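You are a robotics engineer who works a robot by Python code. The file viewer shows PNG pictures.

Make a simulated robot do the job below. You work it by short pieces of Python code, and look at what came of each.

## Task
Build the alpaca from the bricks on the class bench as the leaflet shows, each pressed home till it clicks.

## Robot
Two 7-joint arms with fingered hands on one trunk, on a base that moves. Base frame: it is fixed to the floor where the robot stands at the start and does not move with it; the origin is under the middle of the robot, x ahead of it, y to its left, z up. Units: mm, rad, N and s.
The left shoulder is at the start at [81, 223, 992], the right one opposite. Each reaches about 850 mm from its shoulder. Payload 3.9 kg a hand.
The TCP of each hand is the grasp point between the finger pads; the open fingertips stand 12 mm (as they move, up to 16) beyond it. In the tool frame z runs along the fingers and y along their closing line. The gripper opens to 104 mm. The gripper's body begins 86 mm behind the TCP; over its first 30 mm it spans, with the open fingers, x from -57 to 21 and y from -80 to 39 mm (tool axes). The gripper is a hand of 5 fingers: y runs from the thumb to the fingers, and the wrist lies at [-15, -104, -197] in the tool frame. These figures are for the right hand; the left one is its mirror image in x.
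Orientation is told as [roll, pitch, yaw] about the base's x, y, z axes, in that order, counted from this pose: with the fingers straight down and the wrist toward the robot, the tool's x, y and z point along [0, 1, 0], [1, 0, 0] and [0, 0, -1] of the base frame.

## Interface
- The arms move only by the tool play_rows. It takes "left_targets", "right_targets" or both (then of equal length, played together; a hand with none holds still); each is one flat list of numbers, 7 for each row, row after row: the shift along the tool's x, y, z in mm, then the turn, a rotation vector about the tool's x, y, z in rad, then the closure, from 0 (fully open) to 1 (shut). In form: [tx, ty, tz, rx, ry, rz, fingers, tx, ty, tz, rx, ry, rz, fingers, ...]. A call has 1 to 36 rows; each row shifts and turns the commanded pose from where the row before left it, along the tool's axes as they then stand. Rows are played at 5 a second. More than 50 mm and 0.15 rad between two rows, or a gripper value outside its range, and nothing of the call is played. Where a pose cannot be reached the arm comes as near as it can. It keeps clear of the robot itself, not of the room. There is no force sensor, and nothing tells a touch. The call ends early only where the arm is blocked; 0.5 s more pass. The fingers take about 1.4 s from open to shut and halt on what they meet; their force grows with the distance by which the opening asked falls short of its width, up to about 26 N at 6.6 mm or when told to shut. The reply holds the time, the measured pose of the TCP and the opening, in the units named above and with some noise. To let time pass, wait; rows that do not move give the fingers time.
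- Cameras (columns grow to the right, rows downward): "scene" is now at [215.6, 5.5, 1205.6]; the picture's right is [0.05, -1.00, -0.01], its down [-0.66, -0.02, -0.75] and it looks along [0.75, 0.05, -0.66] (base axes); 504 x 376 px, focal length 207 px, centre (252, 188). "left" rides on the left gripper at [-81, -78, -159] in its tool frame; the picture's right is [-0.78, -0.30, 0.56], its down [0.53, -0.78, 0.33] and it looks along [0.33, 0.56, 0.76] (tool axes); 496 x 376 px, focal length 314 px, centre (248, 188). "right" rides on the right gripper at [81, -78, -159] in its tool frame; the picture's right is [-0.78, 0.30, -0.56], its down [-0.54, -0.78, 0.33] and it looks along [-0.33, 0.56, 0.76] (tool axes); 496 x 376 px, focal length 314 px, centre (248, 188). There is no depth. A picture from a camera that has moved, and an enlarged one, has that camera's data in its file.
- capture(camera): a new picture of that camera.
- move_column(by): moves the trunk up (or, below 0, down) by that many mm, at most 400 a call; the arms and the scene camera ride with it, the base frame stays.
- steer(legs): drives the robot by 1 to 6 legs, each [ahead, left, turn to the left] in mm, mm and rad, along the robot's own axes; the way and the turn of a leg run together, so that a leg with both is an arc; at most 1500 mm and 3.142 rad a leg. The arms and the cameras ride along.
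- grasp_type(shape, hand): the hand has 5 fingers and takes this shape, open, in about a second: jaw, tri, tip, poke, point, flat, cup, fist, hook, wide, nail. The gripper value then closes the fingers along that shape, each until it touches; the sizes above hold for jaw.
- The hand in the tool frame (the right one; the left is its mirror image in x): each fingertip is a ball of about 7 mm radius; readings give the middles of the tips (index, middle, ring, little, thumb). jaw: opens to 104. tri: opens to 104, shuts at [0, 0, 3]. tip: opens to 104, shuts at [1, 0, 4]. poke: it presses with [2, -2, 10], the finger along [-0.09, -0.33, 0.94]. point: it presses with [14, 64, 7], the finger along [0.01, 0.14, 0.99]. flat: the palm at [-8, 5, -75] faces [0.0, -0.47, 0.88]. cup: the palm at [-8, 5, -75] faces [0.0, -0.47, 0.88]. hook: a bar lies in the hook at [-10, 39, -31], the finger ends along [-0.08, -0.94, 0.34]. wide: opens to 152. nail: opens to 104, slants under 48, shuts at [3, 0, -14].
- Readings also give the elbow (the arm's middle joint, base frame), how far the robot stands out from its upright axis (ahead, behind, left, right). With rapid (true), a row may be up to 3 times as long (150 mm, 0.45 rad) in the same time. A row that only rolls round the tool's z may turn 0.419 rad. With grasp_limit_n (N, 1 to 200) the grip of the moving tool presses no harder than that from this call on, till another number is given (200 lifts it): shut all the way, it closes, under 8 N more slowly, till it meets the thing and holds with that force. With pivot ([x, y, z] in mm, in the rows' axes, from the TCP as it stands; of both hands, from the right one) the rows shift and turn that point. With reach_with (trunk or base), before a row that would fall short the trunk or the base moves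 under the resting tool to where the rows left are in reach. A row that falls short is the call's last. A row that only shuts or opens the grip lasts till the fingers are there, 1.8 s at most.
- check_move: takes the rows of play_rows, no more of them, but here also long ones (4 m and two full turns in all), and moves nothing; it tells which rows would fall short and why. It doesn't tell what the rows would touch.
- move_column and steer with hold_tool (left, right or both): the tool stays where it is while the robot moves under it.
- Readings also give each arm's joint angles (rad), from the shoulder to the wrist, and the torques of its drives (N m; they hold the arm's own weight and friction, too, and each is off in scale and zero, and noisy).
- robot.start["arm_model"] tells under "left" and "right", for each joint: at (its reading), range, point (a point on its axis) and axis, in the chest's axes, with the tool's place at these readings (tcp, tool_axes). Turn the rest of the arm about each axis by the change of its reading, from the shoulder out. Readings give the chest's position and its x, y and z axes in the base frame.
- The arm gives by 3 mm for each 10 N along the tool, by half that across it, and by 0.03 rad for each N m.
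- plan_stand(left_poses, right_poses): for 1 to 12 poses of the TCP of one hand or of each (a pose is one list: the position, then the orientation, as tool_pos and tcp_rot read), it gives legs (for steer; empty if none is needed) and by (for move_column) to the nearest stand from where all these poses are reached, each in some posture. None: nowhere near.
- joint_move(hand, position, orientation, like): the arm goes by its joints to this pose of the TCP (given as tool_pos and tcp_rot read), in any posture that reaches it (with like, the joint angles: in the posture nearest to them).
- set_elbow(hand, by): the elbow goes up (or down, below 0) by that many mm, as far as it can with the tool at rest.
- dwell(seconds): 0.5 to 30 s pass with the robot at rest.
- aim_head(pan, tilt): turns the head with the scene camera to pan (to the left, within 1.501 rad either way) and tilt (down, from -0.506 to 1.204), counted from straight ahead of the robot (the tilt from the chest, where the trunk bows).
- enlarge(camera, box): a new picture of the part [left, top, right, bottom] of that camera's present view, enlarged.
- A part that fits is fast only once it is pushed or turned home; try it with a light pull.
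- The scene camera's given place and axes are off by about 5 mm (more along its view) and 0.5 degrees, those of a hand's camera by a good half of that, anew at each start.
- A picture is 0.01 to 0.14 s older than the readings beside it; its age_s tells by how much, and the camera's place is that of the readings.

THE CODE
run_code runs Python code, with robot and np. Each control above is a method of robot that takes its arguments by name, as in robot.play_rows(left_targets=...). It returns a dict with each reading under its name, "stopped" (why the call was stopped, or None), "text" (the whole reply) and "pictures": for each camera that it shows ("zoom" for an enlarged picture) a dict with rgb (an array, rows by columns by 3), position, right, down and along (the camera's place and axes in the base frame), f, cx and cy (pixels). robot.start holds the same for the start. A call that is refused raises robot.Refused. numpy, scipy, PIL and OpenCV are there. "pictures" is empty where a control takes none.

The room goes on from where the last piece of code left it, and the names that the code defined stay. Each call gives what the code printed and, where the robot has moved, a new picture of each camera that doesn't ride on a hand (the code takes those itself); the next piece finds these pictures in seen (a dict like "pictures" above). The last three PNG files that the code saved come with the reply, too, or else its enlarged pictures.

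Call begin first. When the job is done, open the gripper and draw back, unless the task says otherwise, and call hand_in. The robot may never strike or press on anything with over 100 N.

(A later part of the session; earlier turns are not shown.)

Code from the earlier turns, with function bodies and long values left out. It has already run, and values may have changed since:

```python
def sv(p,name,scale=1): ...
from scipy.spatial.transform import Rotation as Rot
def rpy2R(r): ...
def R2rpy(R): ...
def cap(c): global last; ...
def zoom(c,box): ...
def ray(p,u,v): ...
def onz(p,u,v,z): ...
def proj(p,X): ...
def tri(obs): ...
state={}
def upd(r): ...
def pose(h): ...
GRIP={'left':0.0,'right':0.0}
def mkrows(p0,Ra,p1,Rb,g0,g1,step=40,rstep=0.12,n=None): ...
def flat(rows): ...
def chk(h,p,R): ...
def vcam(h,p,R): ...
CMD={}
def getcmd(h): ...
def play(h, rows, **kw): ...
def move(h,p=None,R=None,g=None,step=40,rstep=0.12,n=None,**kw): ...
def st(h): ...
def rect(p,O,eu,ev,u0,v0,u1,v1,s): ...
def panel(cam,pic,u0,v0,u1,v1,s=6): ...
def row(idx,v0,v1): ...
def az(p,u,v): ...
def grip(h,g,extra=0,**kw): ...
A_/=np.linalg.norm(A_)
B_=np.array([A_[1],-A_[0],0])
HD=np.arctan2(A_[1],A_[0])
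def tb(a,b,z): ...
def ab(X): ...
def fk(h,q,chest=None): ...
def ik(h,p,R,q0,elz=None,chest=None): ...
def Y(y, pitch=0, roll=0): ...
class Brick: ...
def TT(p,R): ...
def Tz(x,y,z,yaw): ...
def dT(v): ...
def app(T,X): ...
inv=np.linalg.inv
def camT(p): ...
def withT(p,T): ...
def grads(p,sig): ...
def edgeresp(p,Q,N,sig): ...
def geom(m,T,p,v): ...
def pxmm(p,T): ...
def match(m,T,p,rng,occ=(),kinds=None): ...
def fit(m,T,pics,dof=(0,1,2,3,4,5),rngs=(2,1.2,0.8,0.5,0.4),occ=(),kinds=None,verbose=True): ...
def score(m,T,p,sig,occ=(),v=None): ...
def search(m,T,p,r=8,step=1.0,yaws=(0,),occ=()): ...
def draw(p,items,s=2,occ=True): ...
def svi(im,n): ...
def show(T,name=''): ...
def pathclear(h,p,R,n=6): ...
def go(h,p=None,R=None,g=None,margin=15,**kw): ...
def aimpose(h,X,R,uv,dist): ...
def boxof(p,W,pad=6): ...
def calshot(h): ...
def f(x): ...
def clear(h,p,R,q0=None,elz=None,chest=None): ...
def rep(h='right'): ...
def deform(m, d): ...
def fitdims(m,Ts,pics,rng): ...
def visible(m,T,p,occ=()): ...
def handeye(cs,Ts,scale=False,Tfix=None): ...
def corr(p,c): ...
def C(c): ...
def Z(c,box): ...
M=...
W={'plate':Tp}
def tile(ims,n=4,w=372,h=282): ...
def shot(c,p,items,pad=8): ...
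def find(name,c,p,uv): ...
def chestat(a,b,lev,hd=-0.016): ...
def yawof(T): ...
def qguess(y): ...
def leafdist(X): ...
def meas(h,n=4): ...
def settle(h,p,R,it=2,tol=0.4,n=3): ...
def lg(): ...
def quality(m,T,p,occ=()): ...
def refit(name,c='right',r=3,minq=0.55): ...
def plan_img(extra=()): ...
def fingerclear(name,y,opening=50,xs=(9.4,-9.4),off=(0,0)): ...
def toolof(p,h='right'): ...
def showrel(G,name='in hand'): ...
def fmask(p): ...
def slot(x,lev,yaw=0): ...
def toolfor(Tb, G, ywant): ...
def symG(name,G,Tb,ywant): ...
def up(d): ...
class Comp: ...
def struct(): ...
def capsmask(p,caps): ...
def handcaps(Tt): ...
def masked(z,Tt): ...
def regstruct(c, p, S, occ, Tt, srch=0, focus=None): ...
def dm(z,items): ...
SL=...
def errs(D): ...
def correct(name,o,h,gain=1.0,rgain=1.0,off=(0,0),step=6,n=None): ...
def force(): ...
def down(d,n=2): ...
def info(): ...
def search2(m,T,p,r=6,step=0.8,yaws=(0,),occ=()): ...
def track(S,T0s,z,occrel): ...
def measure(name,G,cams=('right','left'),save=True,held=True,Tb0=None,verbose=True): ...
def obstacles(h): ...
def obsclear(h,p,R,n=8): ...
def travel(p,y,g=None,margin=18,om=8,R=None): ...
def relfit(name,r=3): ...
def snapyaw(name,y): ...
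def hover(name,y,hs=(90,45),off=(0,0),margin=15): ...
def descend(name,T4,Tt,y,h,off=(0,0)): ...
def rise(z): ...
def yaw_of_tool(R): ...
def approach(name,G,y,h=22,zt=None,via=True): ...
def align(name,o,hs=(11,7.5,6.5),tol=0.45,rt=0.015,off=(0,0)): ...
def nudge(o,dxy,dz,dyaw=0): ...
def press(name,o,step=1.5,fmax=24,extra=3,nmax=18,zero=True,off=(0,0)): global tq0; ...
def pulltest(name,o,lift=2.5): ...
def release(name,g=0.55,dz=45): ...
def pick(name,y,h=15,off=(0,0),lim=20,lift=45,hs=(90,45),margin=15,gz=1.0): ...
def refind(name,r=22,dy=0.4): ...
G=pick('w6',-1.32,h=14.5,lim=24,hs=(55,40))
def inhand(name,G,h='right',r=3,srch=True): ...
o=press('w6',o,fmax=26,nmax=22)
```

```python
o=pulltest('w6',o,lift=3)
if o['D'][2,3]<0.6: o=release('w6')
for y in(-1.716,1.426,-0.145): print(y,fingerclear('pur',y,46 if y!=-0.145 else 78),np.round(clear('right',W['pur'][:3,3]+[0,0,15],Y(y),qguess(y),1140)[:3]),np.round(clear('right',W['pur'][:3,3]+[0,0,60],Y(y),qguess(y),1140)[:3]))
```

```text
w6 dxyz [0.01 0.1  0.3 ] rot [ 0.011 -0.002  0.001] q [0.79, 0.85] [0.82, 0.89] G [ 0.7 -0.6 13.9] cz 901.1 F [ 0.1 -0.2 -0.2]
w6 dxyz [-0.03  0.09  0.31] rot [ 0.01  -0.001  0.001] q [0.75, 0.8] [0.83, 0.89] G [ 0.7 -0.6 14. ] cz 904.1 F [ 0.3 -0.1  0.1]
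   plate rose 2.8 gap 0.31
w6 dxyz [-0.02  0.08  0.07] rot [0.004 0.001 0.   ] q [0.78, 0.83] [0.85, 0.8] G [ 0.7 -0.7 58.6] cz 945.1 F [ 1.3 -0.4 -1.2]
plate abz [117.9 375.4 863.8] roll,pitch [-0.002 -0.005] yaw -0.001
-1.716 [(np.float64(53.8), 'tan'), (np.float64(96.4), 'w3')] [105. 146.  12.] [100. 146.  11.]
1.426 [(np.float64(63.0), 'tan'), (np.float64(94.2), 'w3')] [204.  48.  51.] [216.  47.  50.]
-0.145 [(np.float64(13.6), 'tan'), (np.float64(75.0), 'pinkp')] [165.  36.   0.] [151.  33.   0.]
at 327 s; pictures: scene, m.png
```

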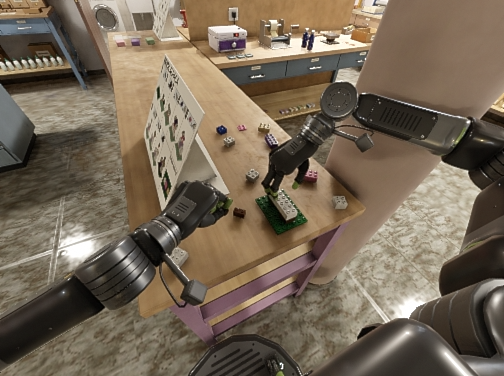

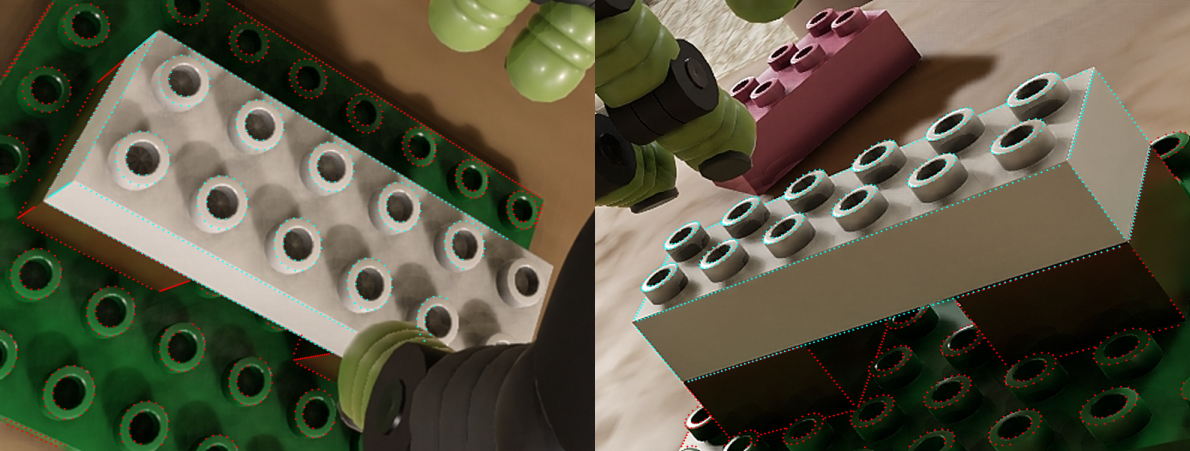

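```python
SL.update(w2=slot(32,2))
def align(name,o,hs=(13,9,7),tol=0.7,rt=0.015,off=(0,0)):
    for h in hs: correct(name,o,h,gain=0.65,rgain=0.6,off=off);o=measure(name,o['G'])
    for i in range(4):
        D=o['D'];rv=Rot.from_matrix(D[:3,:3]).as_rotvec()
        if np.abs(D[:2,3]-off).max()<tol and np.abs(rv).max()<rt: break
        correct(name,o,hs[-1],gain=0.55,rgain=0.5,off=off);o=measure(name,o['G'])
    return o
rise(1000);travel(W['w2'][:3,3]+[0,0,125],0.44);print(fingerclear('w2',0.44,46))
G=pick('w2',0.44,h=15)
```

```text
[(np.float64(47.3), 'plate'), (np.float64(111.9), 'pk4')]
w2 q0.96 abz [267.3 361.2 863.2] roll,pitch [0. 0.] yaw 0.442
w2 q0.96 abz [268.9 361.1 863.9] roll,pitch [0. 0.] yaw 0.443
w2 q0.96 abz [267.6 360.7 862.5] roll,pitch [0. 0.] yaw 0.444
before grip xyz(tool) [ 0.33  1.13 16.58] tilt [ 0.001 -0.001] yaw -1.567
w2 q0.92 abz [269.4 360.4 863.8] roll,pitch [0. 0.] yaw 0.445
before grip xyz(tool) [-0.41  1.07 14.94] tilt [0.003 0.   ] yaw -1.565
opening 23.2
q0.95 xyz(tool) [-1.78 -1.52 15.34] tilt [-0.031  0.007] yaw -1.501
q0.90 xyz(tool) [-1.88 -1.29 16.23] tilt [-0.024  0.001] yaw -1.524
opening 22.9
at 344 s; pictures: scene, h.png
```

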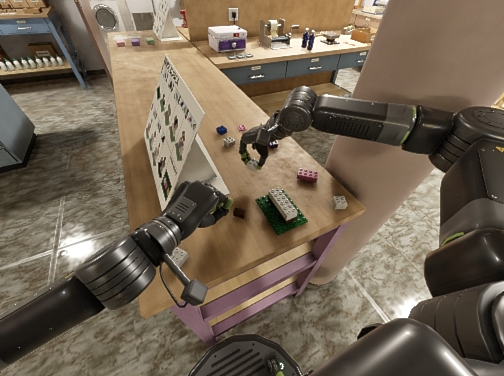

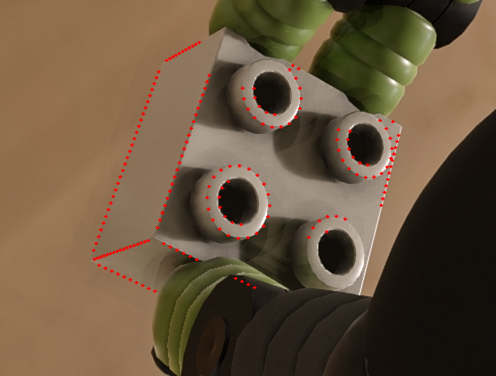

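```python
o=approach('w2',G,1.57,via=False);o=align('w2',o);o=press('w2',o)
```

```text
right tcp [147.8 374.5 947.9] rpy [ 0.025 -0.001  1.515] err [-0.7  0.5  1.9] open 23.0 elb [-104.  619. 1133.] gap leaf/pillar 132 42 q [ 1.69  1.22 -1.56  1.79  2.15 -1.27 -1.02]
w2 dxyz [-1.33 -1.84 24.89] rot [0.    0.014 0.017] q [0.74, 0.83] [0.86, 0.7] G [-1.5 -1.8 14.8] cz 946.0 F [0.5 0.  1.7]
w2 dxyz [-1.26 -0.77 12.61] rot [-0.004  0.015 -0.022] q [0.75, 0.84] [0.91, 0.76] G [-1.  -2.  15.1] cz 934.1 F [ 1.2 -0.3  0.9]
w2 dxyz [-0.25 -0.11  8.66] rot [-0.001  0.005 -0.013] q [0.73, 0.83] [0.92, 0.75] G [-1.  -2.  15.1] cz 930.5 F [0.8 0.2 1.1]
w2 dxyz [0.22 0.34 7.41] rot [-0.     0.006  0.003] q [0.77, 0.83] [0.92, 0.72] G [-1.1 -1.9 15. ] cz 928.8 F [ 0.6 -0.1  0.9]
w2 dxyz [ 0.46 -0.69  5.97] rot [-0.002  0.006  0.037] q [0.76, 0.83] [0.92, 0.72] G [-1.4 -1.9 14.9] cz 927.6 F [ 0.2  0.  -0.3]
w2 dxyz [0.15 0.5  5.53] rot [-0.004  0.006  0.017] q [0.75, 0.82] [0.91, 0.74] G [-1.3 -1.9 15. ] cz 926.4 F [ 0.1 -0.5 -0.5]
w2 dxyz [0.1  0.06 4.07] rot [ 0.009 -0.006 -0.002] q [0.75, 0.82] [0.92, 0.74] G [-0.9 -1.9 15.1] cz 925.2 F [ 1.3 -1.1 -1.7]
w2 dxyz [0.09 0.02 3.68] rot [ 0.009 -0.006 -0.002] q [0.76, 0.83] [0.88, 0.77] G [-0.9 -1.8 15.1] cz 924.0 F [-0.3  1.1 -2.3]
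w2 dxyz [0.1  0.04 3.41] rot [ 0.006 -0.008 -0.001] q [0.75, 0.82] [0.92, 0.74] G [-1.  -2.  14.8] cz 922.5 F [-0.5  0.1 -3.8]
w2 dxyz [0.11 0.13 3.33] rot [ 0.007 -0.01   0.001] q [0.74, 0.82] [0.88, 0.75] G [-1.  -2.  14.6] cz 921.0 F [ 0.1 -1.  -6.2]
w2 dxyz [0.12 0.12 3.09] rot [ 0.005 -0.015 -0.   ] q [0.74, 0.83] [0.89, 0.78] G [-1.1 -2.1 14.4] cz 919.5 F [ 0.2 -1.1 -7.6]
w2 dxyz [0.19 0.05 1.8 ] rot [ 0.004 -0.029 -0.002] q [0.74, 0.83] [0.88, 0.81] G [-1.3 -2.2 14.4] cz 918.0 F [ 0.2 -1.3 -8. ]
w2 dxyz [0.18 0.14 0.11] rot [ 0.003 -0.01   0.001] q [0.76, 0.83] [0.87, 0.78] G [-1.3 -2.2 14.8] cz 916.5 F [-0.4 -0.9 -8. ]
w2 dxyz [ 0.13  0.11 -0.06] rot [0.005 0.001 0.001] q [0.75, 0.83] [0.88, 0.82] G [-1.4 -2.3 14.5] cz 913.5 F [ -0.6  -0.9 -11.6]
at 366 s; pictures: scene, m.png
```

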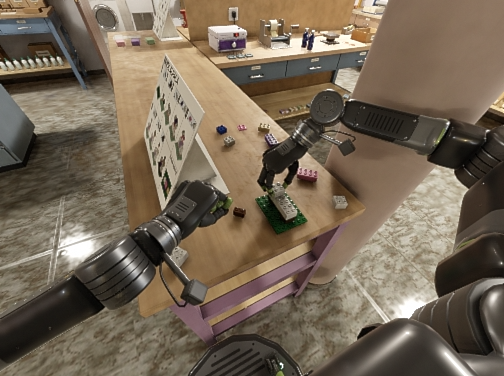

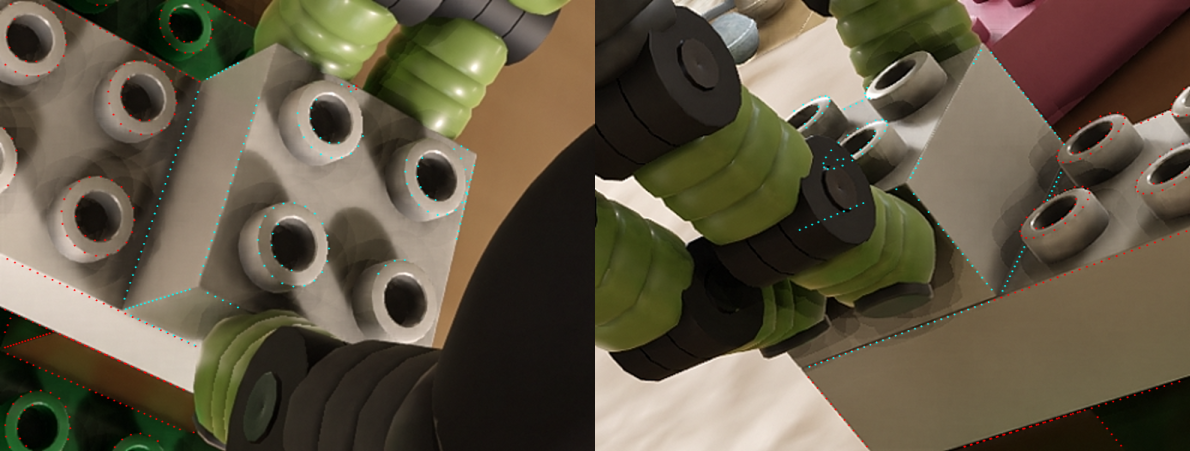

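```python
o=pulltest('w2',o,lift=3)
assert o['D'][2,3]<0.6
o=release('w2')
rise(1005);travel(tb(270,430,1005),0.2);travel(W['pur'][:3,3]+[0,0,115],-0.145,g=0.27,margin=22);rep();print(state['right_fingertips'])
T4,Tt,y=hover('pur',-0.145,(70,45));p=C('right');sv(p,'a.png',2)
```

```text
w2 dxyz [ 0.14  0.07 -0.05] rot [ 0.004 -0.     0.001] q [0.75, 0.83] [0.88, 0.79] G [-1.5 -2.  15.2] cz 921.7 F [ 0.1 -1.  -1. ]
w2 dxyz [0.1  0.05 0.03] rot [0.005 0.001 0.   ] q [0.72, 0.78] [0.9, 0.8] G [-1.7 -2.  15.1] cz 924.7 F [-0.9  0.5  0.6]
   plate rose 2.4 gap 0.03
w2 dxyz [0.1  0.19 0.05] rot [ 0.008 -0.002  0.002] q [0.76, 0.82] [0.77, 0.87] G [-2.3 -1.4 59.2] cz 965.7 F [ 2.1 -2.1 -1.8]
plate abz [117.7 372.  863.1] roll,pitch [ 0.001 -0.004] yaw -0.01
right tcp [406.9 513.1 979.9] rpy [ 0.001  0.002 -0.148] err [-0.6  0.6  2. ] open 76.8 elb [  -3.  550. 1162.] gap leaf/pillar 150 34 q [ 1.8   0.82 -1.67  1.03  1.42 -1.02  0.4 ]
[[9.6, 44.8, 3.9], [-8.2, 45.5, 3.8], [-24.9, -7.2, -56.0], [-35.6, -9.2, -62.6], [-0.1, -45.9, 3.0]]
pur q0.98 abz [409.2 513.7 862.2] roll,pitch [0. 0.] yaw -0.147
pur q0.96 abz [410.6 513.2 862.6] roll,pitch [0. 0.] yaw -0.148
at 386 s; pictures: scene, m.png, a.png
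```

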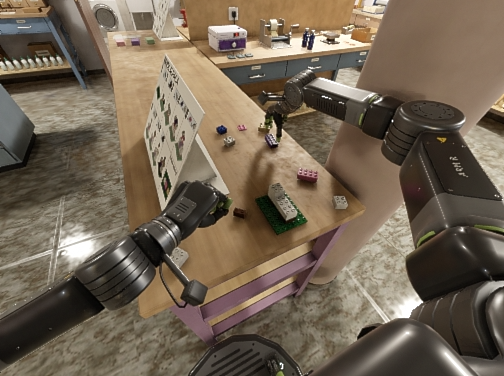

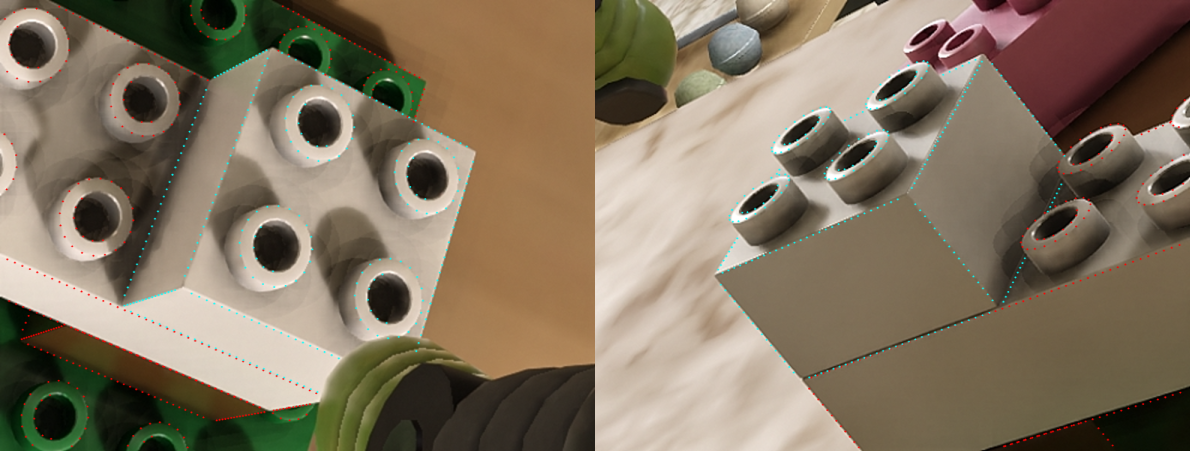

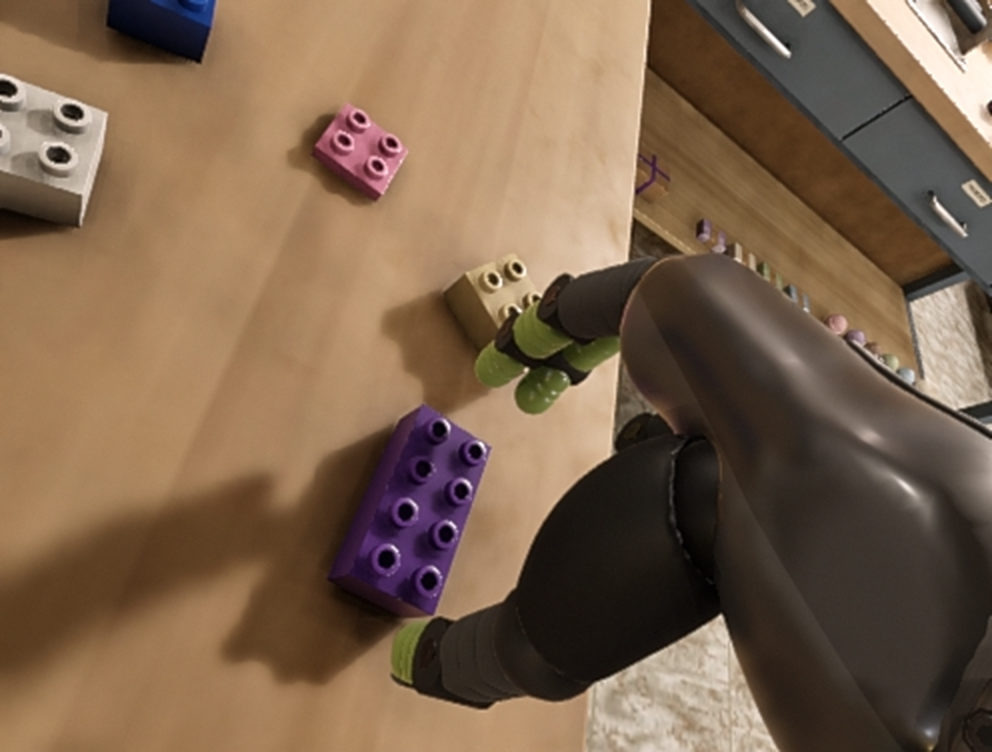

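```python
G=pick('pur',-0.145,h=15,hs=(42,));rep()
move('right',getcmd('right')[0]-B_*30+[0,0,30],step=12)
o=approach('pur',G,1.57,h=34,zt=1010)
```

```text
pur q0.96 abz [409.6 512.6 863.5] roll,pitch [0. 0.] yaw -0.145
pur q0.94 abz [410.6 513.3 862.3] roll,pitch [0. 0.] yaw -0.148
before grip xyz(tool) [ 0.54 -0.13 17.64] tilt [-0.     0.001] yaw -1.563
pur q0.95 abz [410.1 512.1 862.4] roll,pitch [0. 0.] yaw -0.146
before grip xyz(tool) [-0.63 -0.04 14.07] tilt [-0.    -0.002] yaw -1.562
pur q0.96 abz [410.  512.2 862.4] roll,pitch [0. 0.] yaw -0.146
before grip xyz(tool) [-0.09 -0.3  14.33] tilt [-0.    -0.001] yaw -1.562
opening 56.3
q0.93 xyz(tool) [-1.36 -1.51 15.6 ] tilt [-0.009 -0.003] yaw -1.557
q0.94 xyz(tool) [-1.64 -1.17 15.92] tilt [-0.017 -0.007] yaw -1.555
opening 56.3
right tcp [408.6 511.7 924. ] rpy [-0.     0.002 -0.156] err [-2.3  1.5  2.4] open 56.3 elb [   0.  549. 1133.] gap leaf/pillar 150 35 q [ 1.69  0.82 -1.67  1.03  1.37 -0.93  0.44]
right tcp [115.7 371.1 960.5] rpy [0.017 0.007 1.535] err [-0.7  0.4  2.9] open 56.2 elb [-128.  631. 1138.] gap leaf/pillar 139 54 q [ 1.7   1.29 -1.54  1.91  2.14 -1.28 -0.98]
pur dxyz [-1.89  0.17 38.81] rot [-0.009  0.007 -0.008] q [0.75, 0.83] [0.9, 0.7] G [-0.9 -2.3 14.4] cz 957.6 F [ 2.3 -1.6 -3.3]
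at 407 s; pictures: scene, h.png, m.png
```

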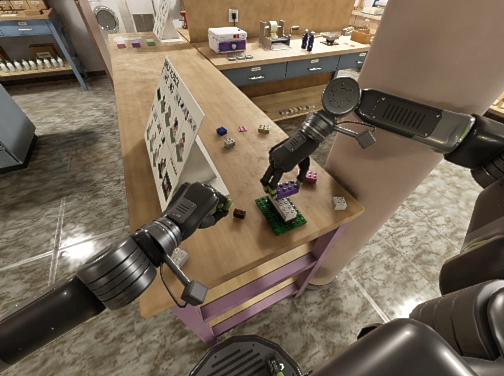

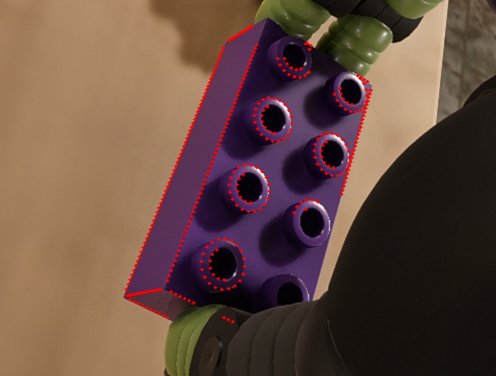

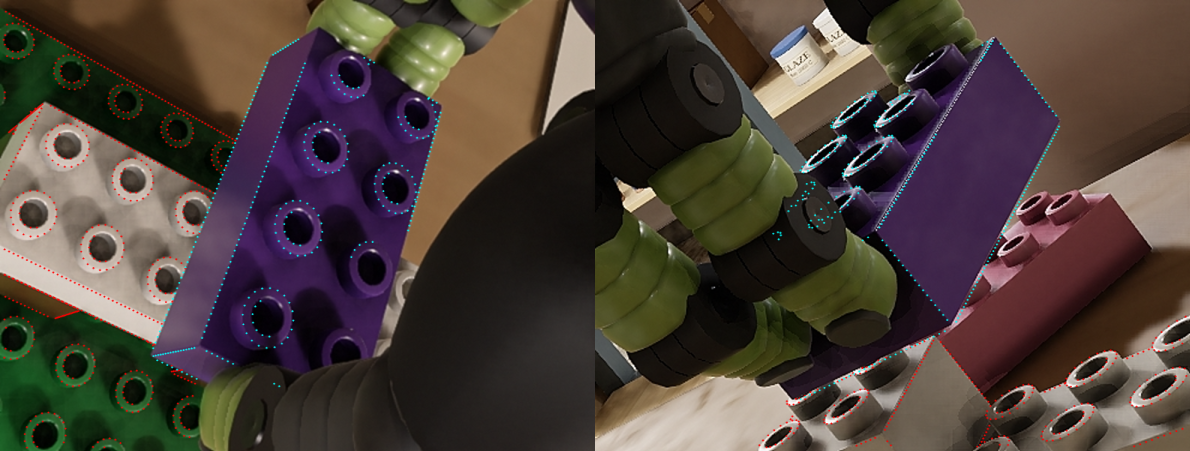

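```python
def sidein(name,o,off,hs=(27,23,14)):
    for h in hs:
        correct(name,o,h,gain=0.65,rgain=0.6,off=off);o=measure(name,o['G'])
        if h==hs[1]:
            for i in range(3):
                if o['D'][0,3]*np.sign(off[0])>0.9: break
                correct(name,o,h,gain=0.65,rgain=0.5,off=off);o=measure(name,o['G'])
    return align(name,o,hs=(9,7),off=(off[0]*0.15,0))
o=sidein('pur',o,(-2,0));o=press('pur',o,off=(-0.2,0))
```

```text
pur dxyz [-1.85 -0.05 26.15] rot [-0.005  0.003  0.001] q [0.77, 0.82] [0.91, 0.83] G [-1.  -2.3 14.3] cz 945.8 F [ 0.8 -0.6 -1.9]
pur dxyz [-1.93 -0.33 22.9 ] rot [ 0.004 -0.001  0.001] q [0.75, 0.82] [0.92, 0.81] G [-1.  -2.3 14.3] cz 942.7 F [ 0.1  0.1 -1. ]
pur dxyz [-1.54  0.52 13.92] rot [0.002 0.002 0.   ] q [0.76, 0.81] [0.93, 0.78] G [-1.  -2.3 14.3] cz 933.8 F [ 0.7 -1.5 -2.7]
pur dxyz [-0.31  0.1   7.97] rot [-0.001 -0.003  0.   ] q [0.77, 0.81] [0.92, 0.78] G [-1.  -2.3 14.4] cz 928.9 F [-0.5  0.2 -1.2]
pur dxyz [-1.05  0.9   7.8 ] rot [-0.    -0.004 -0.   ] q [0.8, 0.8] [0.91, 0.78] G [-1.  -2.2 14.5] cz 927.9 F [-0.  -0.3 -1.8]
pur dxyz [-0.41 -0.11  6.51] rot [-0.001 -0.003 -0.001] q [0.75, 0.81] [0.91, 0.77] G [-1.  -2.2 14.4] cz 927.1 F [-0.5 -0.9 -1.3]
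pur dxyz [-0.34 -0.05  6.57] rot [-0.    -0.004  0.001] q [0.8, 0.8] [0.93, 0.76] G [-1.  -2.2 14.6] cz 925.9 F [ 0.2 -0.  -0.4]
pur dxyz [-0.14  0.3   5.31] rot [-0.001 -0.003 -0.001] q [0.8, 0.8] [0.91, 0.76] G [-1.  -2.2 14.5] cz 924.7 F [ 0.3 -0.3 -0. ]
pur dxyz [ 0.2  -0.09  3.82] rot [-0.001 -0.     0.001] q [0.76, 0.82] [0.92, 0.76] G [-1.  -2.2 14.6] cz 923.5 F [ 0.6 -0.6 -0.2]
pur dxyz [ 0.17 -0.12  3.38] rot [ 0.    -0.008  0.002] q [0.78, 0.81] [0.92, 0.77] G [-1.2 -2.1 14.3] cz 922.0 F [-1.1  1.7 -2.1]
pur dxyz [ 0.22 -0.09  3.2 ] rot [ 0.001 -0.012  0.002] q [0.79, 0.81] [0.91, 0.8] G [-1.3 -2.1 14.2] cz 920.5 F [-1.6  2.  -4.1]
pur dxyz [ 0.18 -0.08  2.94] rot [-0.005 -0.009  0.002] q [0.8, 0.8] [0.91, 0.81] G [-1.1 -2.2 14.2] cz 919.0 F [-1.5  1.4 -6.1]
pur dxyz [ 0.19 -0.1   2.76] rot [-0.005  0.     0.   ] q [0.79, 0.81] [0.9, 0.79] G [-0.9 -2.4 13.9] cz 917.5 F [-1.9  1.3 -7.2]
pur dxyz [ 0.14 -0.08  0.22] rot [-0.005  0.     0.   ] q [0.77, 0.82] [0.91, 0.71] G [-0.9 -2.3 14. ] cz 916.0 F [-1.5  1.  -6.6]
pur dxyz [ 0.14 -0.06 -0.01] rot [-0.001  0.002 -0.   ] q [0.76, 0.82] [0.92, 0.72] G [-1.  -2.4 13.7] cz 913.0 F [ -3.4   0.5 -10.2]
at 425 s; pictures: scene, m.png
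```

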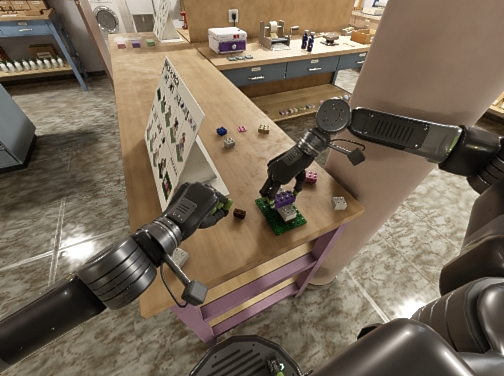

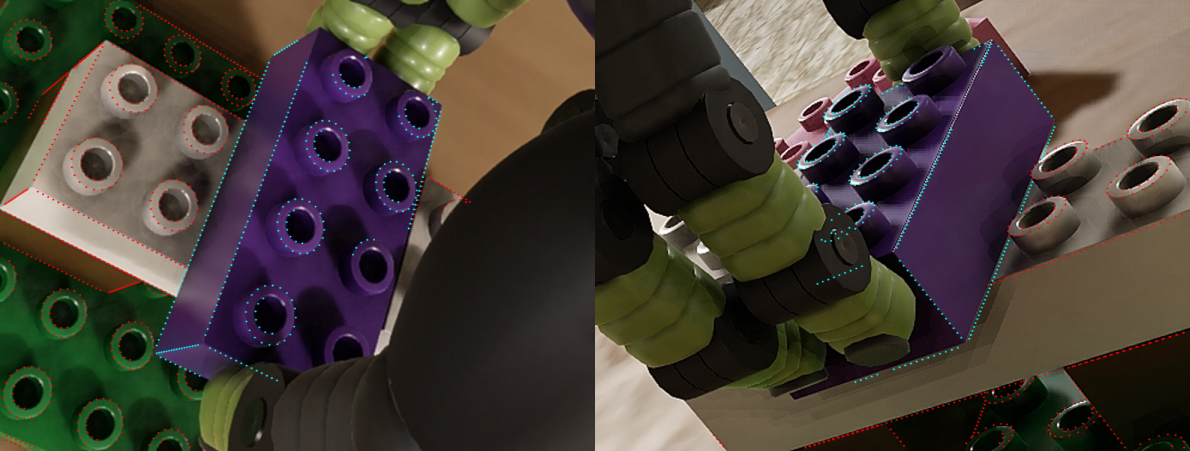

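```python
o=pulltest('pur',o,lift=3)
assert o['D'][2,3]<0.6
o=release('pur',g=0.27)
SL.update(w3=slot(-32,2))
rise(1005);travel(tb(280,420,1005),0.3,g=0.55)
print(fingerclear('w3',0.226,46))
for hh in(15,45,70,110): print(hh,np.round(clear('right',W['w3'][:3,3]+[0,0,hh],Y(0.226))[:3]),chk('right',W['w3'][:3,3]+[0,0,hh],Y(0.226))[:200].split('\n')[0])
```

```text
pur dxyz [ 0.16 -0.08  0.05] rot [-0.001  0.    -0.001] q [0.77, 0.82] [0.9, 0.71] G [-0.8 -2.3 14.5] cz 920.2 F [ 0.3 -0.9 -1.1]
pur dxyz [ 0.26 -0.05  0.06] rot [-0.001 -0.002  0.   ] q [0.81, 0.76] [0.92, 0.74] G [-0.4 -2.1 15. ] cz 923.2 F [-0.2  0.5  0.7]
   plate rose 2.8 gap 0.06
pur dxyz [ 0.01 -0.06  0.04] rot [ 0.001  0.002 -0.   ] q [0.74, 0.82] [0.9, 0.84] G [-0.7 -2.8 58.1] cz 964.2 F [ 3.1 -2.6 -2.1]
plate abz [118.  373.1 864.5] roll,pitch [-0.    -0.006] yaw -0.007
[(np.float64(24.6), 'blue'), (np.float64(66.1), 'pinkp')]
15 [ 64. 126.   0.] every row is in reach
45 [ 49. 122.   0.] every row is in reach
70 [ 37. 121.   0.] every row is in reach
110 [ 35. 124.   0.] every row is in reach
at 439 s; pictures: scene, m.png
```

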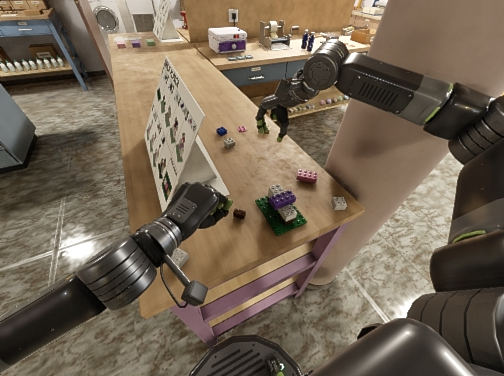

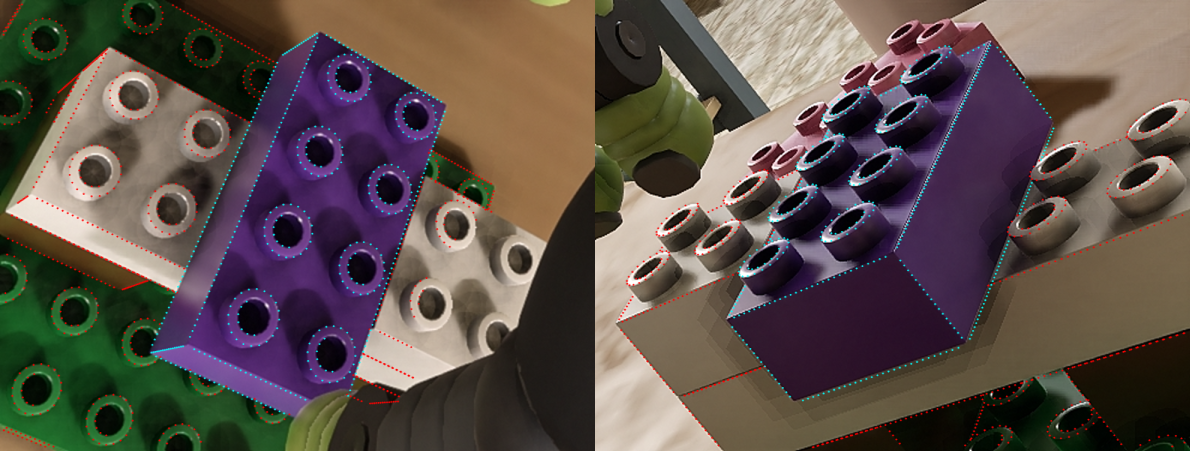

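```python
travel(W['w3'][:3,3]+[0,0,105]+B_*10,0.226)
G=pick('w3',0.226,h=15,off=(2.5,0),hs=(75,45));rep()
```

```text
w3 q0.97 abz [471.4 365.  863.8] roll,pitch [0. 0.] yaw 0.232
w3 q0.96 abz [471.8 364.3 863.8] roll,pitch [0. 0.] yaw 0.234
w3 q0.92 abz [471.5 364.3 863.6] roll,pitch [0. 0.] yaw 0.234
before grip xyz(tool) [-1.85  0.8  15.94] tilt [0.002 0.002] yaw -1.567
w3 q0.88 abz [470.8 363.9 863.4] roll,pitch [0. 0.] yaw 0.232
before grip xyz(tool) [-2.58 -0.57 15.47] tilt [0.001 0.002] yaw -1.569
opening 24.9
q0.97 xyz(tool) [-3.09 -0.99 16.38] tilt [-0.015  0.   ] yaw -1.552
q0.97 xyz(tool) [-2.88 -0.87 16.68] tilt [-0.016 -0.003] yaw -1.57
opening 23.6
right tcp [470.5 360.  925.8] rpy [-0.001 -0.001  0.229] err [-0.8  1.6  3.6] open 23.6 elb [  71.  445. 1126.] gap leaf/pillar 36 122 q [ 1.66  0.44 -1.61  0.68  1.61 -0.9  -0.01]
at 455 s; pictures: scene, h.png
```

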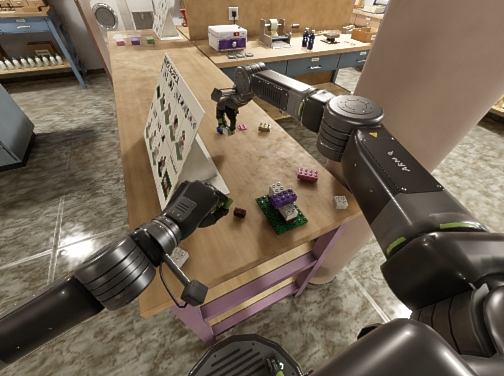

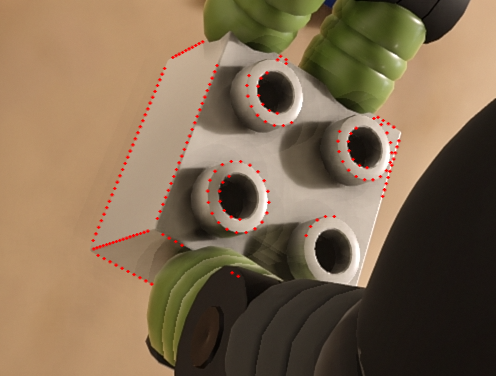

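```python
move('right',getcmd('right')[0]+B_*30-A_*20+[0,0,30],step=12)
o=approach('w3',G,1.57,h=34,zt=1010);o=sidein('w3',o,(-2,0));o=press('w3',o,off=(-0.2,0))
```

```text
right tcp [ 81.9 371.  962.4] rpy [0.021 0.003 1.554] err [-1.5 -1.   4. ] open 24.4 elb [-155.  638. 1134.] gap leaf/pillar 160 67 q [ 1.7   1.37 -1.53  2.03  2.15 -1.28 -0.96]
w3 dxyz [ 0.17  1.85 37.35] rot [-0.002  0.012  0.01 ] q [0.76, 0.8] [0.88, 0.81] G [-3.8 -1.2 15.7] cz 958.4 F [ 1.6 -1.3 -2.8]
w3 dxyz [-2.43  0.12 27.49] rot [-0.013  0.006 -0.01 ] q [0.79, 0.79] [0.87, 0.82] G [-3.4 -1.3 15.8] cz 948.0 F [ 1.7 -1.4 -2.9]
w3 dxyz [-2.49  0.11 22.75] rot [ 0.003  0.    -0.009] q [0.79, 0.79] [0.87, 0.72] G [-3.4 -1.3 15.7] cz 943.6 F [ 0.9 -0.4 -2.5]
w3 dxyz [-1.47  0.43 14.65] rot [0.006 0.001 0.001] q [0.85, 0.78] [0.88, 0.75] G [-3.4 -1.3 15.8] cz 934.8 F [ 0.6 -0.5 -2.4]
w3 dxyz [-1.08 -0.12  8.15] rot [ 0.006  0.    -0.   ] q [0.84, 0.78] [0.87, 0.82] G [-3.5 -1.2 16. ] cz 929.2 F [ 0.5 -0.6 -2.7]
w3 dxyz [ 0.04 -0.63  7.14] rot [-0.008 -0.002 -0.002] q [0.85, 0.78] [0.87, 0.78] G [-3.5 -1.2 16. ] cz 928.0 F [-0.2  0.  -1.9]
w3 dxyz [ 0.2  -0.22  5.96] rot [-0.007 -0.002  0.007] q [0.79, 0.78] [0.88, 0.79] G [-3.7 -1.2 15.9] cz 926.8 F [0.3 0.1 0.5]
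w3 dxyz [-0.58  0.5   4.8 ] rot [-0.021 -0.     0.005] q [0.85, 0.79] [0.77, 0.82] G [-3.6 -1.4 15.8] cz 925.6 F [-0.4  0.5  0.5]
w3 dxyz [0.06 0.04 3.79] rot [-0.004 -0.009  0.002] q [0.84, 0.78] [0.88, 0.83] G [-3.9 -1.1 15.9] cz 924.4 F [-1.1  0.7 -0.4]
w3 dxyz [0.05 0.04 3.43] rot [-0.001 -0.007  0.003] q [0.84, 0.77] [0.86, 0.85] G [-3.8 -1.1 15.7] cz 922.9 F [-0.6  0.8 -2.4]
w3 dxyz [0.07 0.05 3.26] rot [ 0.001 -0.01   0.   ] q [0.85, 0.78] [0.85, 0.83] G [-3.4 -1.2 15.5] cz 921.4 F [-0.9 -0.3 -3.7]
w3 dxyz [0.11 0.06 3.01] rot [ 0.003 -0.001  0.001] q [0.85, 0.79] [0.85, 0.82] G [-3.1 -1.3 15.3] cz 919.9 F [ 0.2 -0.8 -6.1]
w3 dxyz [0.09 0.1  2.62] rot [ 0.006 -0.006  0.   ] q [0.83, 0.78] [0.89, 0.85] G [-3.1 -1.1 15.2] cz 918.4 F [ 0.   1.5 -7.8]
w3 dxyz [-0.07  0.03  0.15] rot [-0.006  0.015 -0.003] q [0.85, 0.8] [0.84, 0.84] G [-2.8 -1.3 15.8] cz 916.9 F [ 0.6  0.  -6.8]
w3 dxyz [-0.01  0.1   0.04] rot [ 0.006  0.005 -0.002] q [0.77, 0.8] [0.87, 0.83] G [-2.9 -1.5 15.1] cz 913.9 F [-0.4 -1.  -9.3]
at 483 s; pictures: scene, m.png
```

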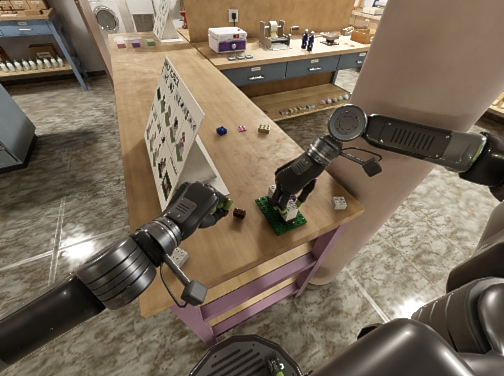

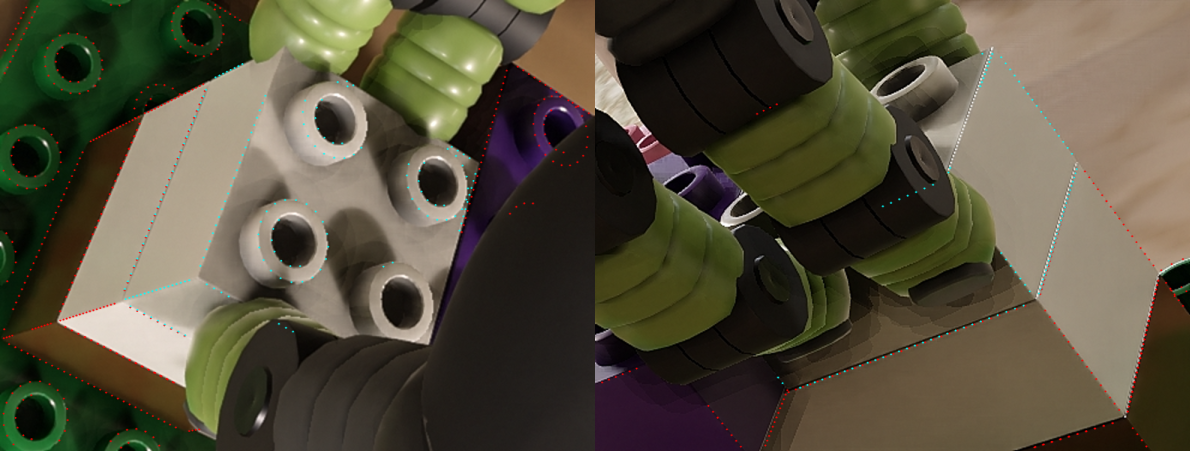

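```python
o=pulltest('w3',o,lift=3)
assert o['D'][2,3]<0.6
o=release('w3',g=0.58);rise(1010)
pLc,RLc=getcmd('left')
for hd,lev in((0.25,120),(0.25,60),(0.35,120),(0.35,60),(0.25,0)):
    ch=chestat(-264,96,lev,hd);s=f'{hd} {lev}'
    for n,y,X in(('pinkp',-0.128,W['pinkp'][:3,3]+[0,0,12]),('tan',-0.69,W['tan'][:3,3]+[0,0,15]),('w4',-0.445,W['w4'][:3,3]+[0,0,15]),('near',1.57,tb(85,373,945)),('top',1.57,tb(150,373,1030))):
        l,pi,e,q=clear('right',X,Y(y),qguess(y),1140,ch);s+=f' |{n} {l:.0f} {pi:.0f} e{e:.0f} q4 {q[3]:.1f} q7 {q[6]:.1f}'
    q,e,pts=ik('left',pLc,RLc,np.array(state['left_joint angles']),None,ch);print(s,'| left',round(e),np.round(q,1))
```

```text
w3 dxyz [0.01 0.06 0.02] rot [ 0.005  0.005 -0.002] q [0.77, 0.79] [0.86, 0.81] G [-2.9 -1.3 15.9] cz 921.2 F [ 0.5 -0.5 -0.7]
w3 dxyz [-0.05  0.07  0.17] rot [-0.001  0.01  -0.004] q [0.83, 0.76] [0.87, 0.87] G [-2.5 -1.1 16.4] cz 924.2 F [ 0.1 -0.   1. ]
   plate rose 2.1 gap 0.17
w3 dxyz [-0.04  0.2   0.09] rot [ 0.005  0.004 -0.   ] q [0.76, 0.81] [0.8, 0.93] G [-2.  -2.6 59.8] cz 965.2 F [ 2.6 -2.8 -1.4]
plate abz [117.8 373.5 864. ] roll,pitch [ 0.001 -0.008] yaw -0.009
0.25 120 |pinkp 113 175 e6 q4 0.1 q7 -0.1 |tan 162 109 e0 q4 0.6 q7 0.9 |w4 265 16 e0 q4 2.4 q7 1.1 |near 166 69 e0 q4 2.2 q7 -1.1 |top 94 41 e0 q4 1.9 q7 -0.9 | left 0 [ 1.1  0.2 -1.3  2.1  0.4 -0.7  0.7]
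0.25 60 |pinkp 113 131 e0 q4 0.6 q7 0.1 |tan 162 89 e0 q4 0.8 q7 1.0 |w4 265 16 e0 q4 2.5 q7 0.9 |near 166 76 e0 q4 2.2 q7 -1.1 |top 94 35 e0 q4 1.9 q7 -0.8 | left 0 [ 1.3  0.2 -1.2  2.2  0.5 -0.9  0.7]
0.35 120 |pinkp 113 144 e0 q4 0.5 q7 0.0 |tan 162 80 e0 q4 0.8 q7 1.0 |w4 265 16 e0 q4 2.5 q7 1.0 |near 166 73 e0 q4 2.2 q7 -1.1 |top 94 43 e0 q4 2.0 q7 -1.0 | left 0 [ 1.1  0.2 -1.4  2.   0.4 -0.7  0.6]
0.35 60 |pinkp 113 111 e0 q4 0.8 q7 0.2 |tan 162 72 e0 q4 0.9 q7 1.0 |w4 265 16 e10 q4 2.5 q7 0.7 |near 166 80 e0 q4 2.2 q7 -1.2 |top 94 50 e0 q4 1.9 q7 -1.0 | left 0 [ 1.3  0.1 -1.3  2.1  0.5 -0.9  0.6]
0.25 0 |pinkp 113 110 e0 q4 0.8 q7 0.2 |tan 162 73 e0 q4 0.9 q7 0.9 |w4 265 16 e1 q4 2.5 q7 0.7 |near 166 83 e0 q4 2.2 q7 -1.3 |top 94 23 e0 q4 1.8 q7 -0.7 | left 0 [ 1.5  0.1 -1.1  2.2  0.6 -1.1  0.7]
at 493 s; pictures: scene, m.png
```

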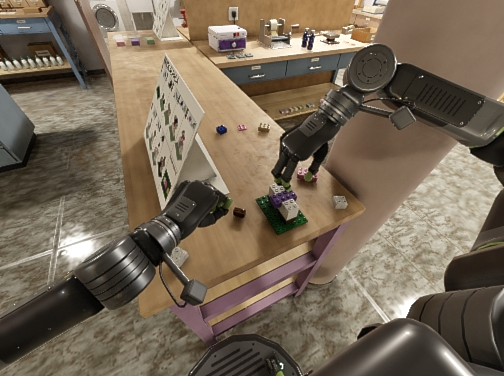

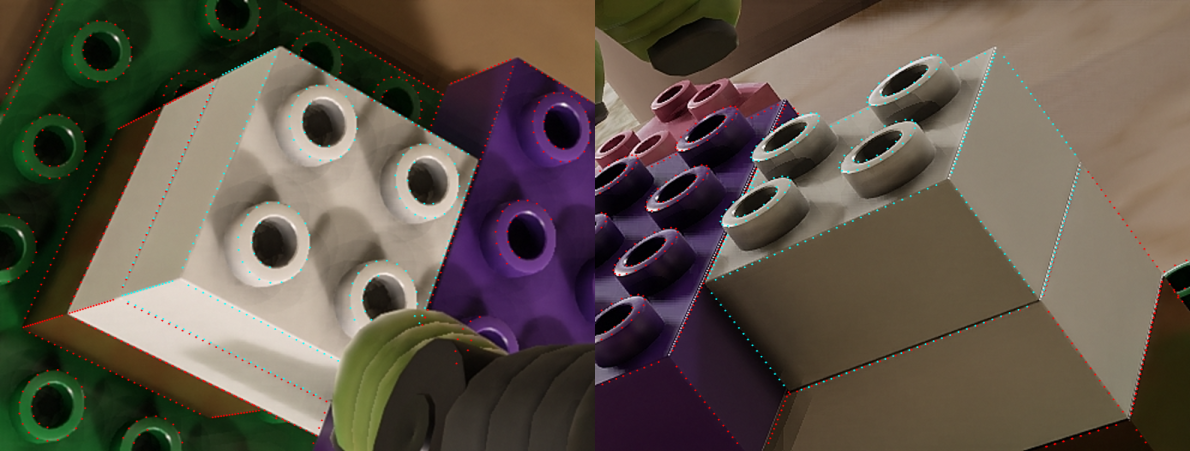

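```python
travel(tb(190,410,1020),0.9)
r=upd(robot.steer(legs=[[0,0,0.3]],hold_tool='both'));print(r['stopped'],ab([*state['robot x, y, heading'][:2],0]),state['robot x, y, heading'][2]-HD);CMD.clear();rep();rep('left')
r=upd(robot.move_column(by=-40,hold_tool='both'));print(r['stopped'],state['chest position']);CMD.clear();rep();rep('left')
upd(robot.aim_head(pan=-0.7,tilt=0.7))
upd(robot.grasp_type(shape='tip',hand='right'));GRIP['right']=0;grip('right',0.55);print(state['right_opening'],state['right_fingertips'])
```

```text
None [-259.4   95.2    0. ] 0.27843320635861135
right tcp [ 187.5  413.1 1023.1] rpy [0.    0.003 0.886] err [0. 0. 0.] open 43.0 elb [-120.  625. 1115.] gap leaf/pillar 127 40 q [ 1.98  1.77 -1.53  2.    1.88 -1.33 -0.34]
left tcp [126.  209.8 967.3] rpy [ 0.102 -0.718 -1.055] err [0. 0. 0.] open 0.2 elb [ -41. -257.  963.] gap leaf/pillar 66 370 q [ 1.1   0.22 -1.34  2.07  0.37 -0.69  0.64]
None [176.3, -129.8, 1090.0]
right tcp [ 187.2  412.9 1023.3] rpy [-0.002  0.001  0.886] err [0. 0. 0.] open 43.0 elb [-103.  619. 1074.] gap leaf/pillar 127 39 q [ 2.06  1.75 -1.41  1.99  1.93 -1.46 -0.3 ]
left tcp [126.2 210.4 967.9] rpy [ 0.104 -0.717 -1.057] err [0. 0. 0.] open 0.2 elb [ -12. -252.  940.] gap leaf/pillar 66 370 q [ 1.21  0.19 -1.29  2.13  0.44 -0.81  0.66]
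45.2 [[-0.6, 30.1, 3.3], [-9.2, -3.9, -48.3], [-25.2, -6.2, -55.2], [-37.3, -7.8, -62.0], [-0.1, -31.0, 3.0]]
at 503 s; pictures: scene
```

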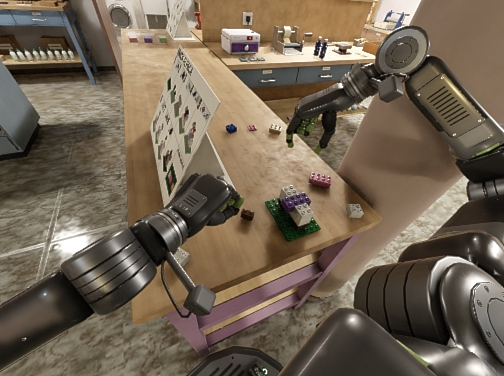

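```python
r=upd(robot.set_elbow(hand='right',by=70));CMD.pop('right',None);rep()
travel(tb(330,440,1010),0.1);rep()
travel(W['pinkp'][:3,3]+[0,0,90],-0.128);rep()
T4,Tt,y=hover('pinkp',-0.128,(60,35));rep();p=C('right');sv(p,'a.png',2)
```

```text
right tcp [ 187.5  413.4 1023. ] rpy [0.    0.001 0.886] err [0. 0. 0.] open 45.9 elb [-129.  621. 1136.] gap leaf/pillar 127 43 q [ 1.2   1.86 -0.74  1.98  2.09 -1.24 -0.4 ]
right tcp [ 330.   439.6 1013.2] rpy [-0.003 -0.003  0.097] err [ 0.  -0.4  3.2] open 45.9 elb [  -9.  592. 1066.] gap leaf/pillar 106 16 q [ 1.13  1.41 -0.53  1.75  1.28 -1.48  0.42]
Traceback (most recent call last):
  File "code78", line 4, in <module>
    travel(W['pinkp'][:3,3]+[0,0,90],-0.128);rep()
    ~~~~~~^^^^^^^^^^^^^^^^^^^^^^^^^^^^^^^^^^
  File "code55", line 72, in travel
    r=go('right',pi,Ri,g=g,step=20,rstep=0.09,margin=margin)
  File "code22", line 25, in go
    if c[0]<margin or c[1]<margin: raise Exception(f'too near: leaflet,pillar,reach {c}')
                                   ^^^^^^^^^^^^^^^^^^^^^^^^^^^^^^^^^^^^^^^^^^^^^^^^^^^^^^
Exception: too near: leaflet,pillar,reach [89. 14. -0.]
at 508 s; pictures: scene
```

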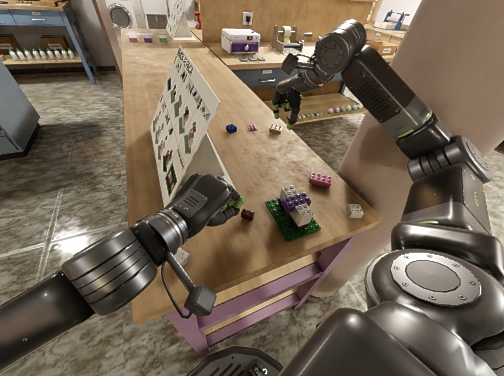

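```python
r=upd(robot.set_elbow(hand='right',by=140));CMD.pop('right',None);print(r['stopped']);rep()
def creep(p,y,k=3,**kw):
    p0,Ra=getcmd('right');y0=yaw_of_tool(Ra)
    for i in range(1,k+1): travel(p0+(np.array(p)-p0)*i/k,y0+(y-y0)*i/k,**kw);rep()
creep(W['pinkp'][:3,3]+[0,0,90],-0.128,3)
```

```text
None
right tcp [ 330.5  438.4 1011.4] rpy [-0.002 -0.002  0.099] err [0. 0. 0.] open 45.9 elb [ -31.  599. 1129.] gap leaf/pillar 104 27 q [ 2.75  1.45 -2.34  1.75  1.44 -1.25  0.47]
right tcp [401.4 443.2 991.1] rpy [-0.001  0.001  0.024] err [-0.9  0.4 -0.8] open 45.9 elb [  16.  564. 1154.] gap leaf/pillar 96 20 q [ 2.44  1.26 -2.2   1.48  1.49 -1.09  0.47]
right tcp [472.3 447.2 972. ] rpy [-0.002  0.008 -0.054] err [-1.8 -0.  -0.4] open 45.9 elb [  70.  522. 1162.] gap leaf/pillar 90 42 q [ 2.18  1.06 -2.09  1.13  1.57 -1.    0.41]
right tcp [545.3 453.2 951.3] rpy [-0.002  0.002 -0.128] err [-0.6  1.5 -1.6] open 45.9 elb [ 134.  436. 1138.] gap leaf/pillar 90 121 q [ 1.92  0.77 -1.96  0.53  1.75 -0.96  0.17]
at 515 s; pictures: scene
```

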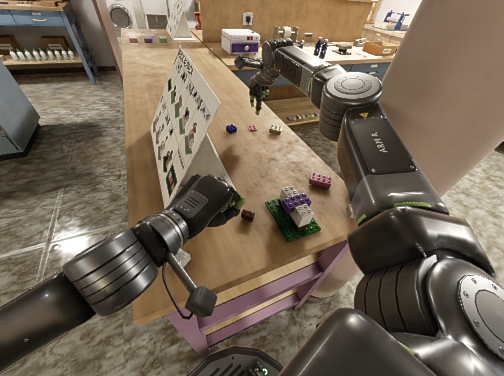

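```python
T4,Tt,y=hover('pinkp',-0.128,(55,32));descend('pinkp',T4,Tt,y,14)
for i in range(3):
    T4,Tt,z=relfit('pinkp',r=2);G=inv(Tt)@T4;showrel(G,'before grip');print(force())
    d=T4[:3,3]+[0,0,11.5]-Tt[:3,3]
    if abs(d[2])<0.6 and np.linalg.norm(d[:2])<1.0 or i==2: break
    move('right',getcmd('right')[0]+d*0.75,n=2);upd(robot.dwell(seconds=0.5))
z=Z('right',[170,170,320,330]);ps=C('scene');zs=shot('scene',ps,[(M['pinkp'],W['pinkp'])],pad=14);svi(np.hstack([z['rgb'],zs['rgb']]),'a.png')
```

```text
pinkp q1.00 abz [549.1 451.9 863.7] roll,pitch [0. 0.] yaw -0.126
pinkp q0.98 abz [548.9 451.  863.3] roll,pitch [0. 0.] yaw -0.127
pinkp q0.99 abz [549.9 452.3 862.9] roll,pitch [0. 0.] yaw -0.127
before grip xyz(tool) [ 0.91  0.42 13.91] tilt [ 0.004 -0.002] yaw -1.57
[1.6 2.4 7.4]
pinkp q1.00 abz [549.9 452.2 861.7] roll,pitch [0. 0.] yaw -0.127
before grip xyz(tool) [ 0.12  0.01 12.04] tilt [ 0.003 -0.002] yaw -1.57
[1.2 2.1 7.3]
at 522 s; pictures: scene, a.png
```

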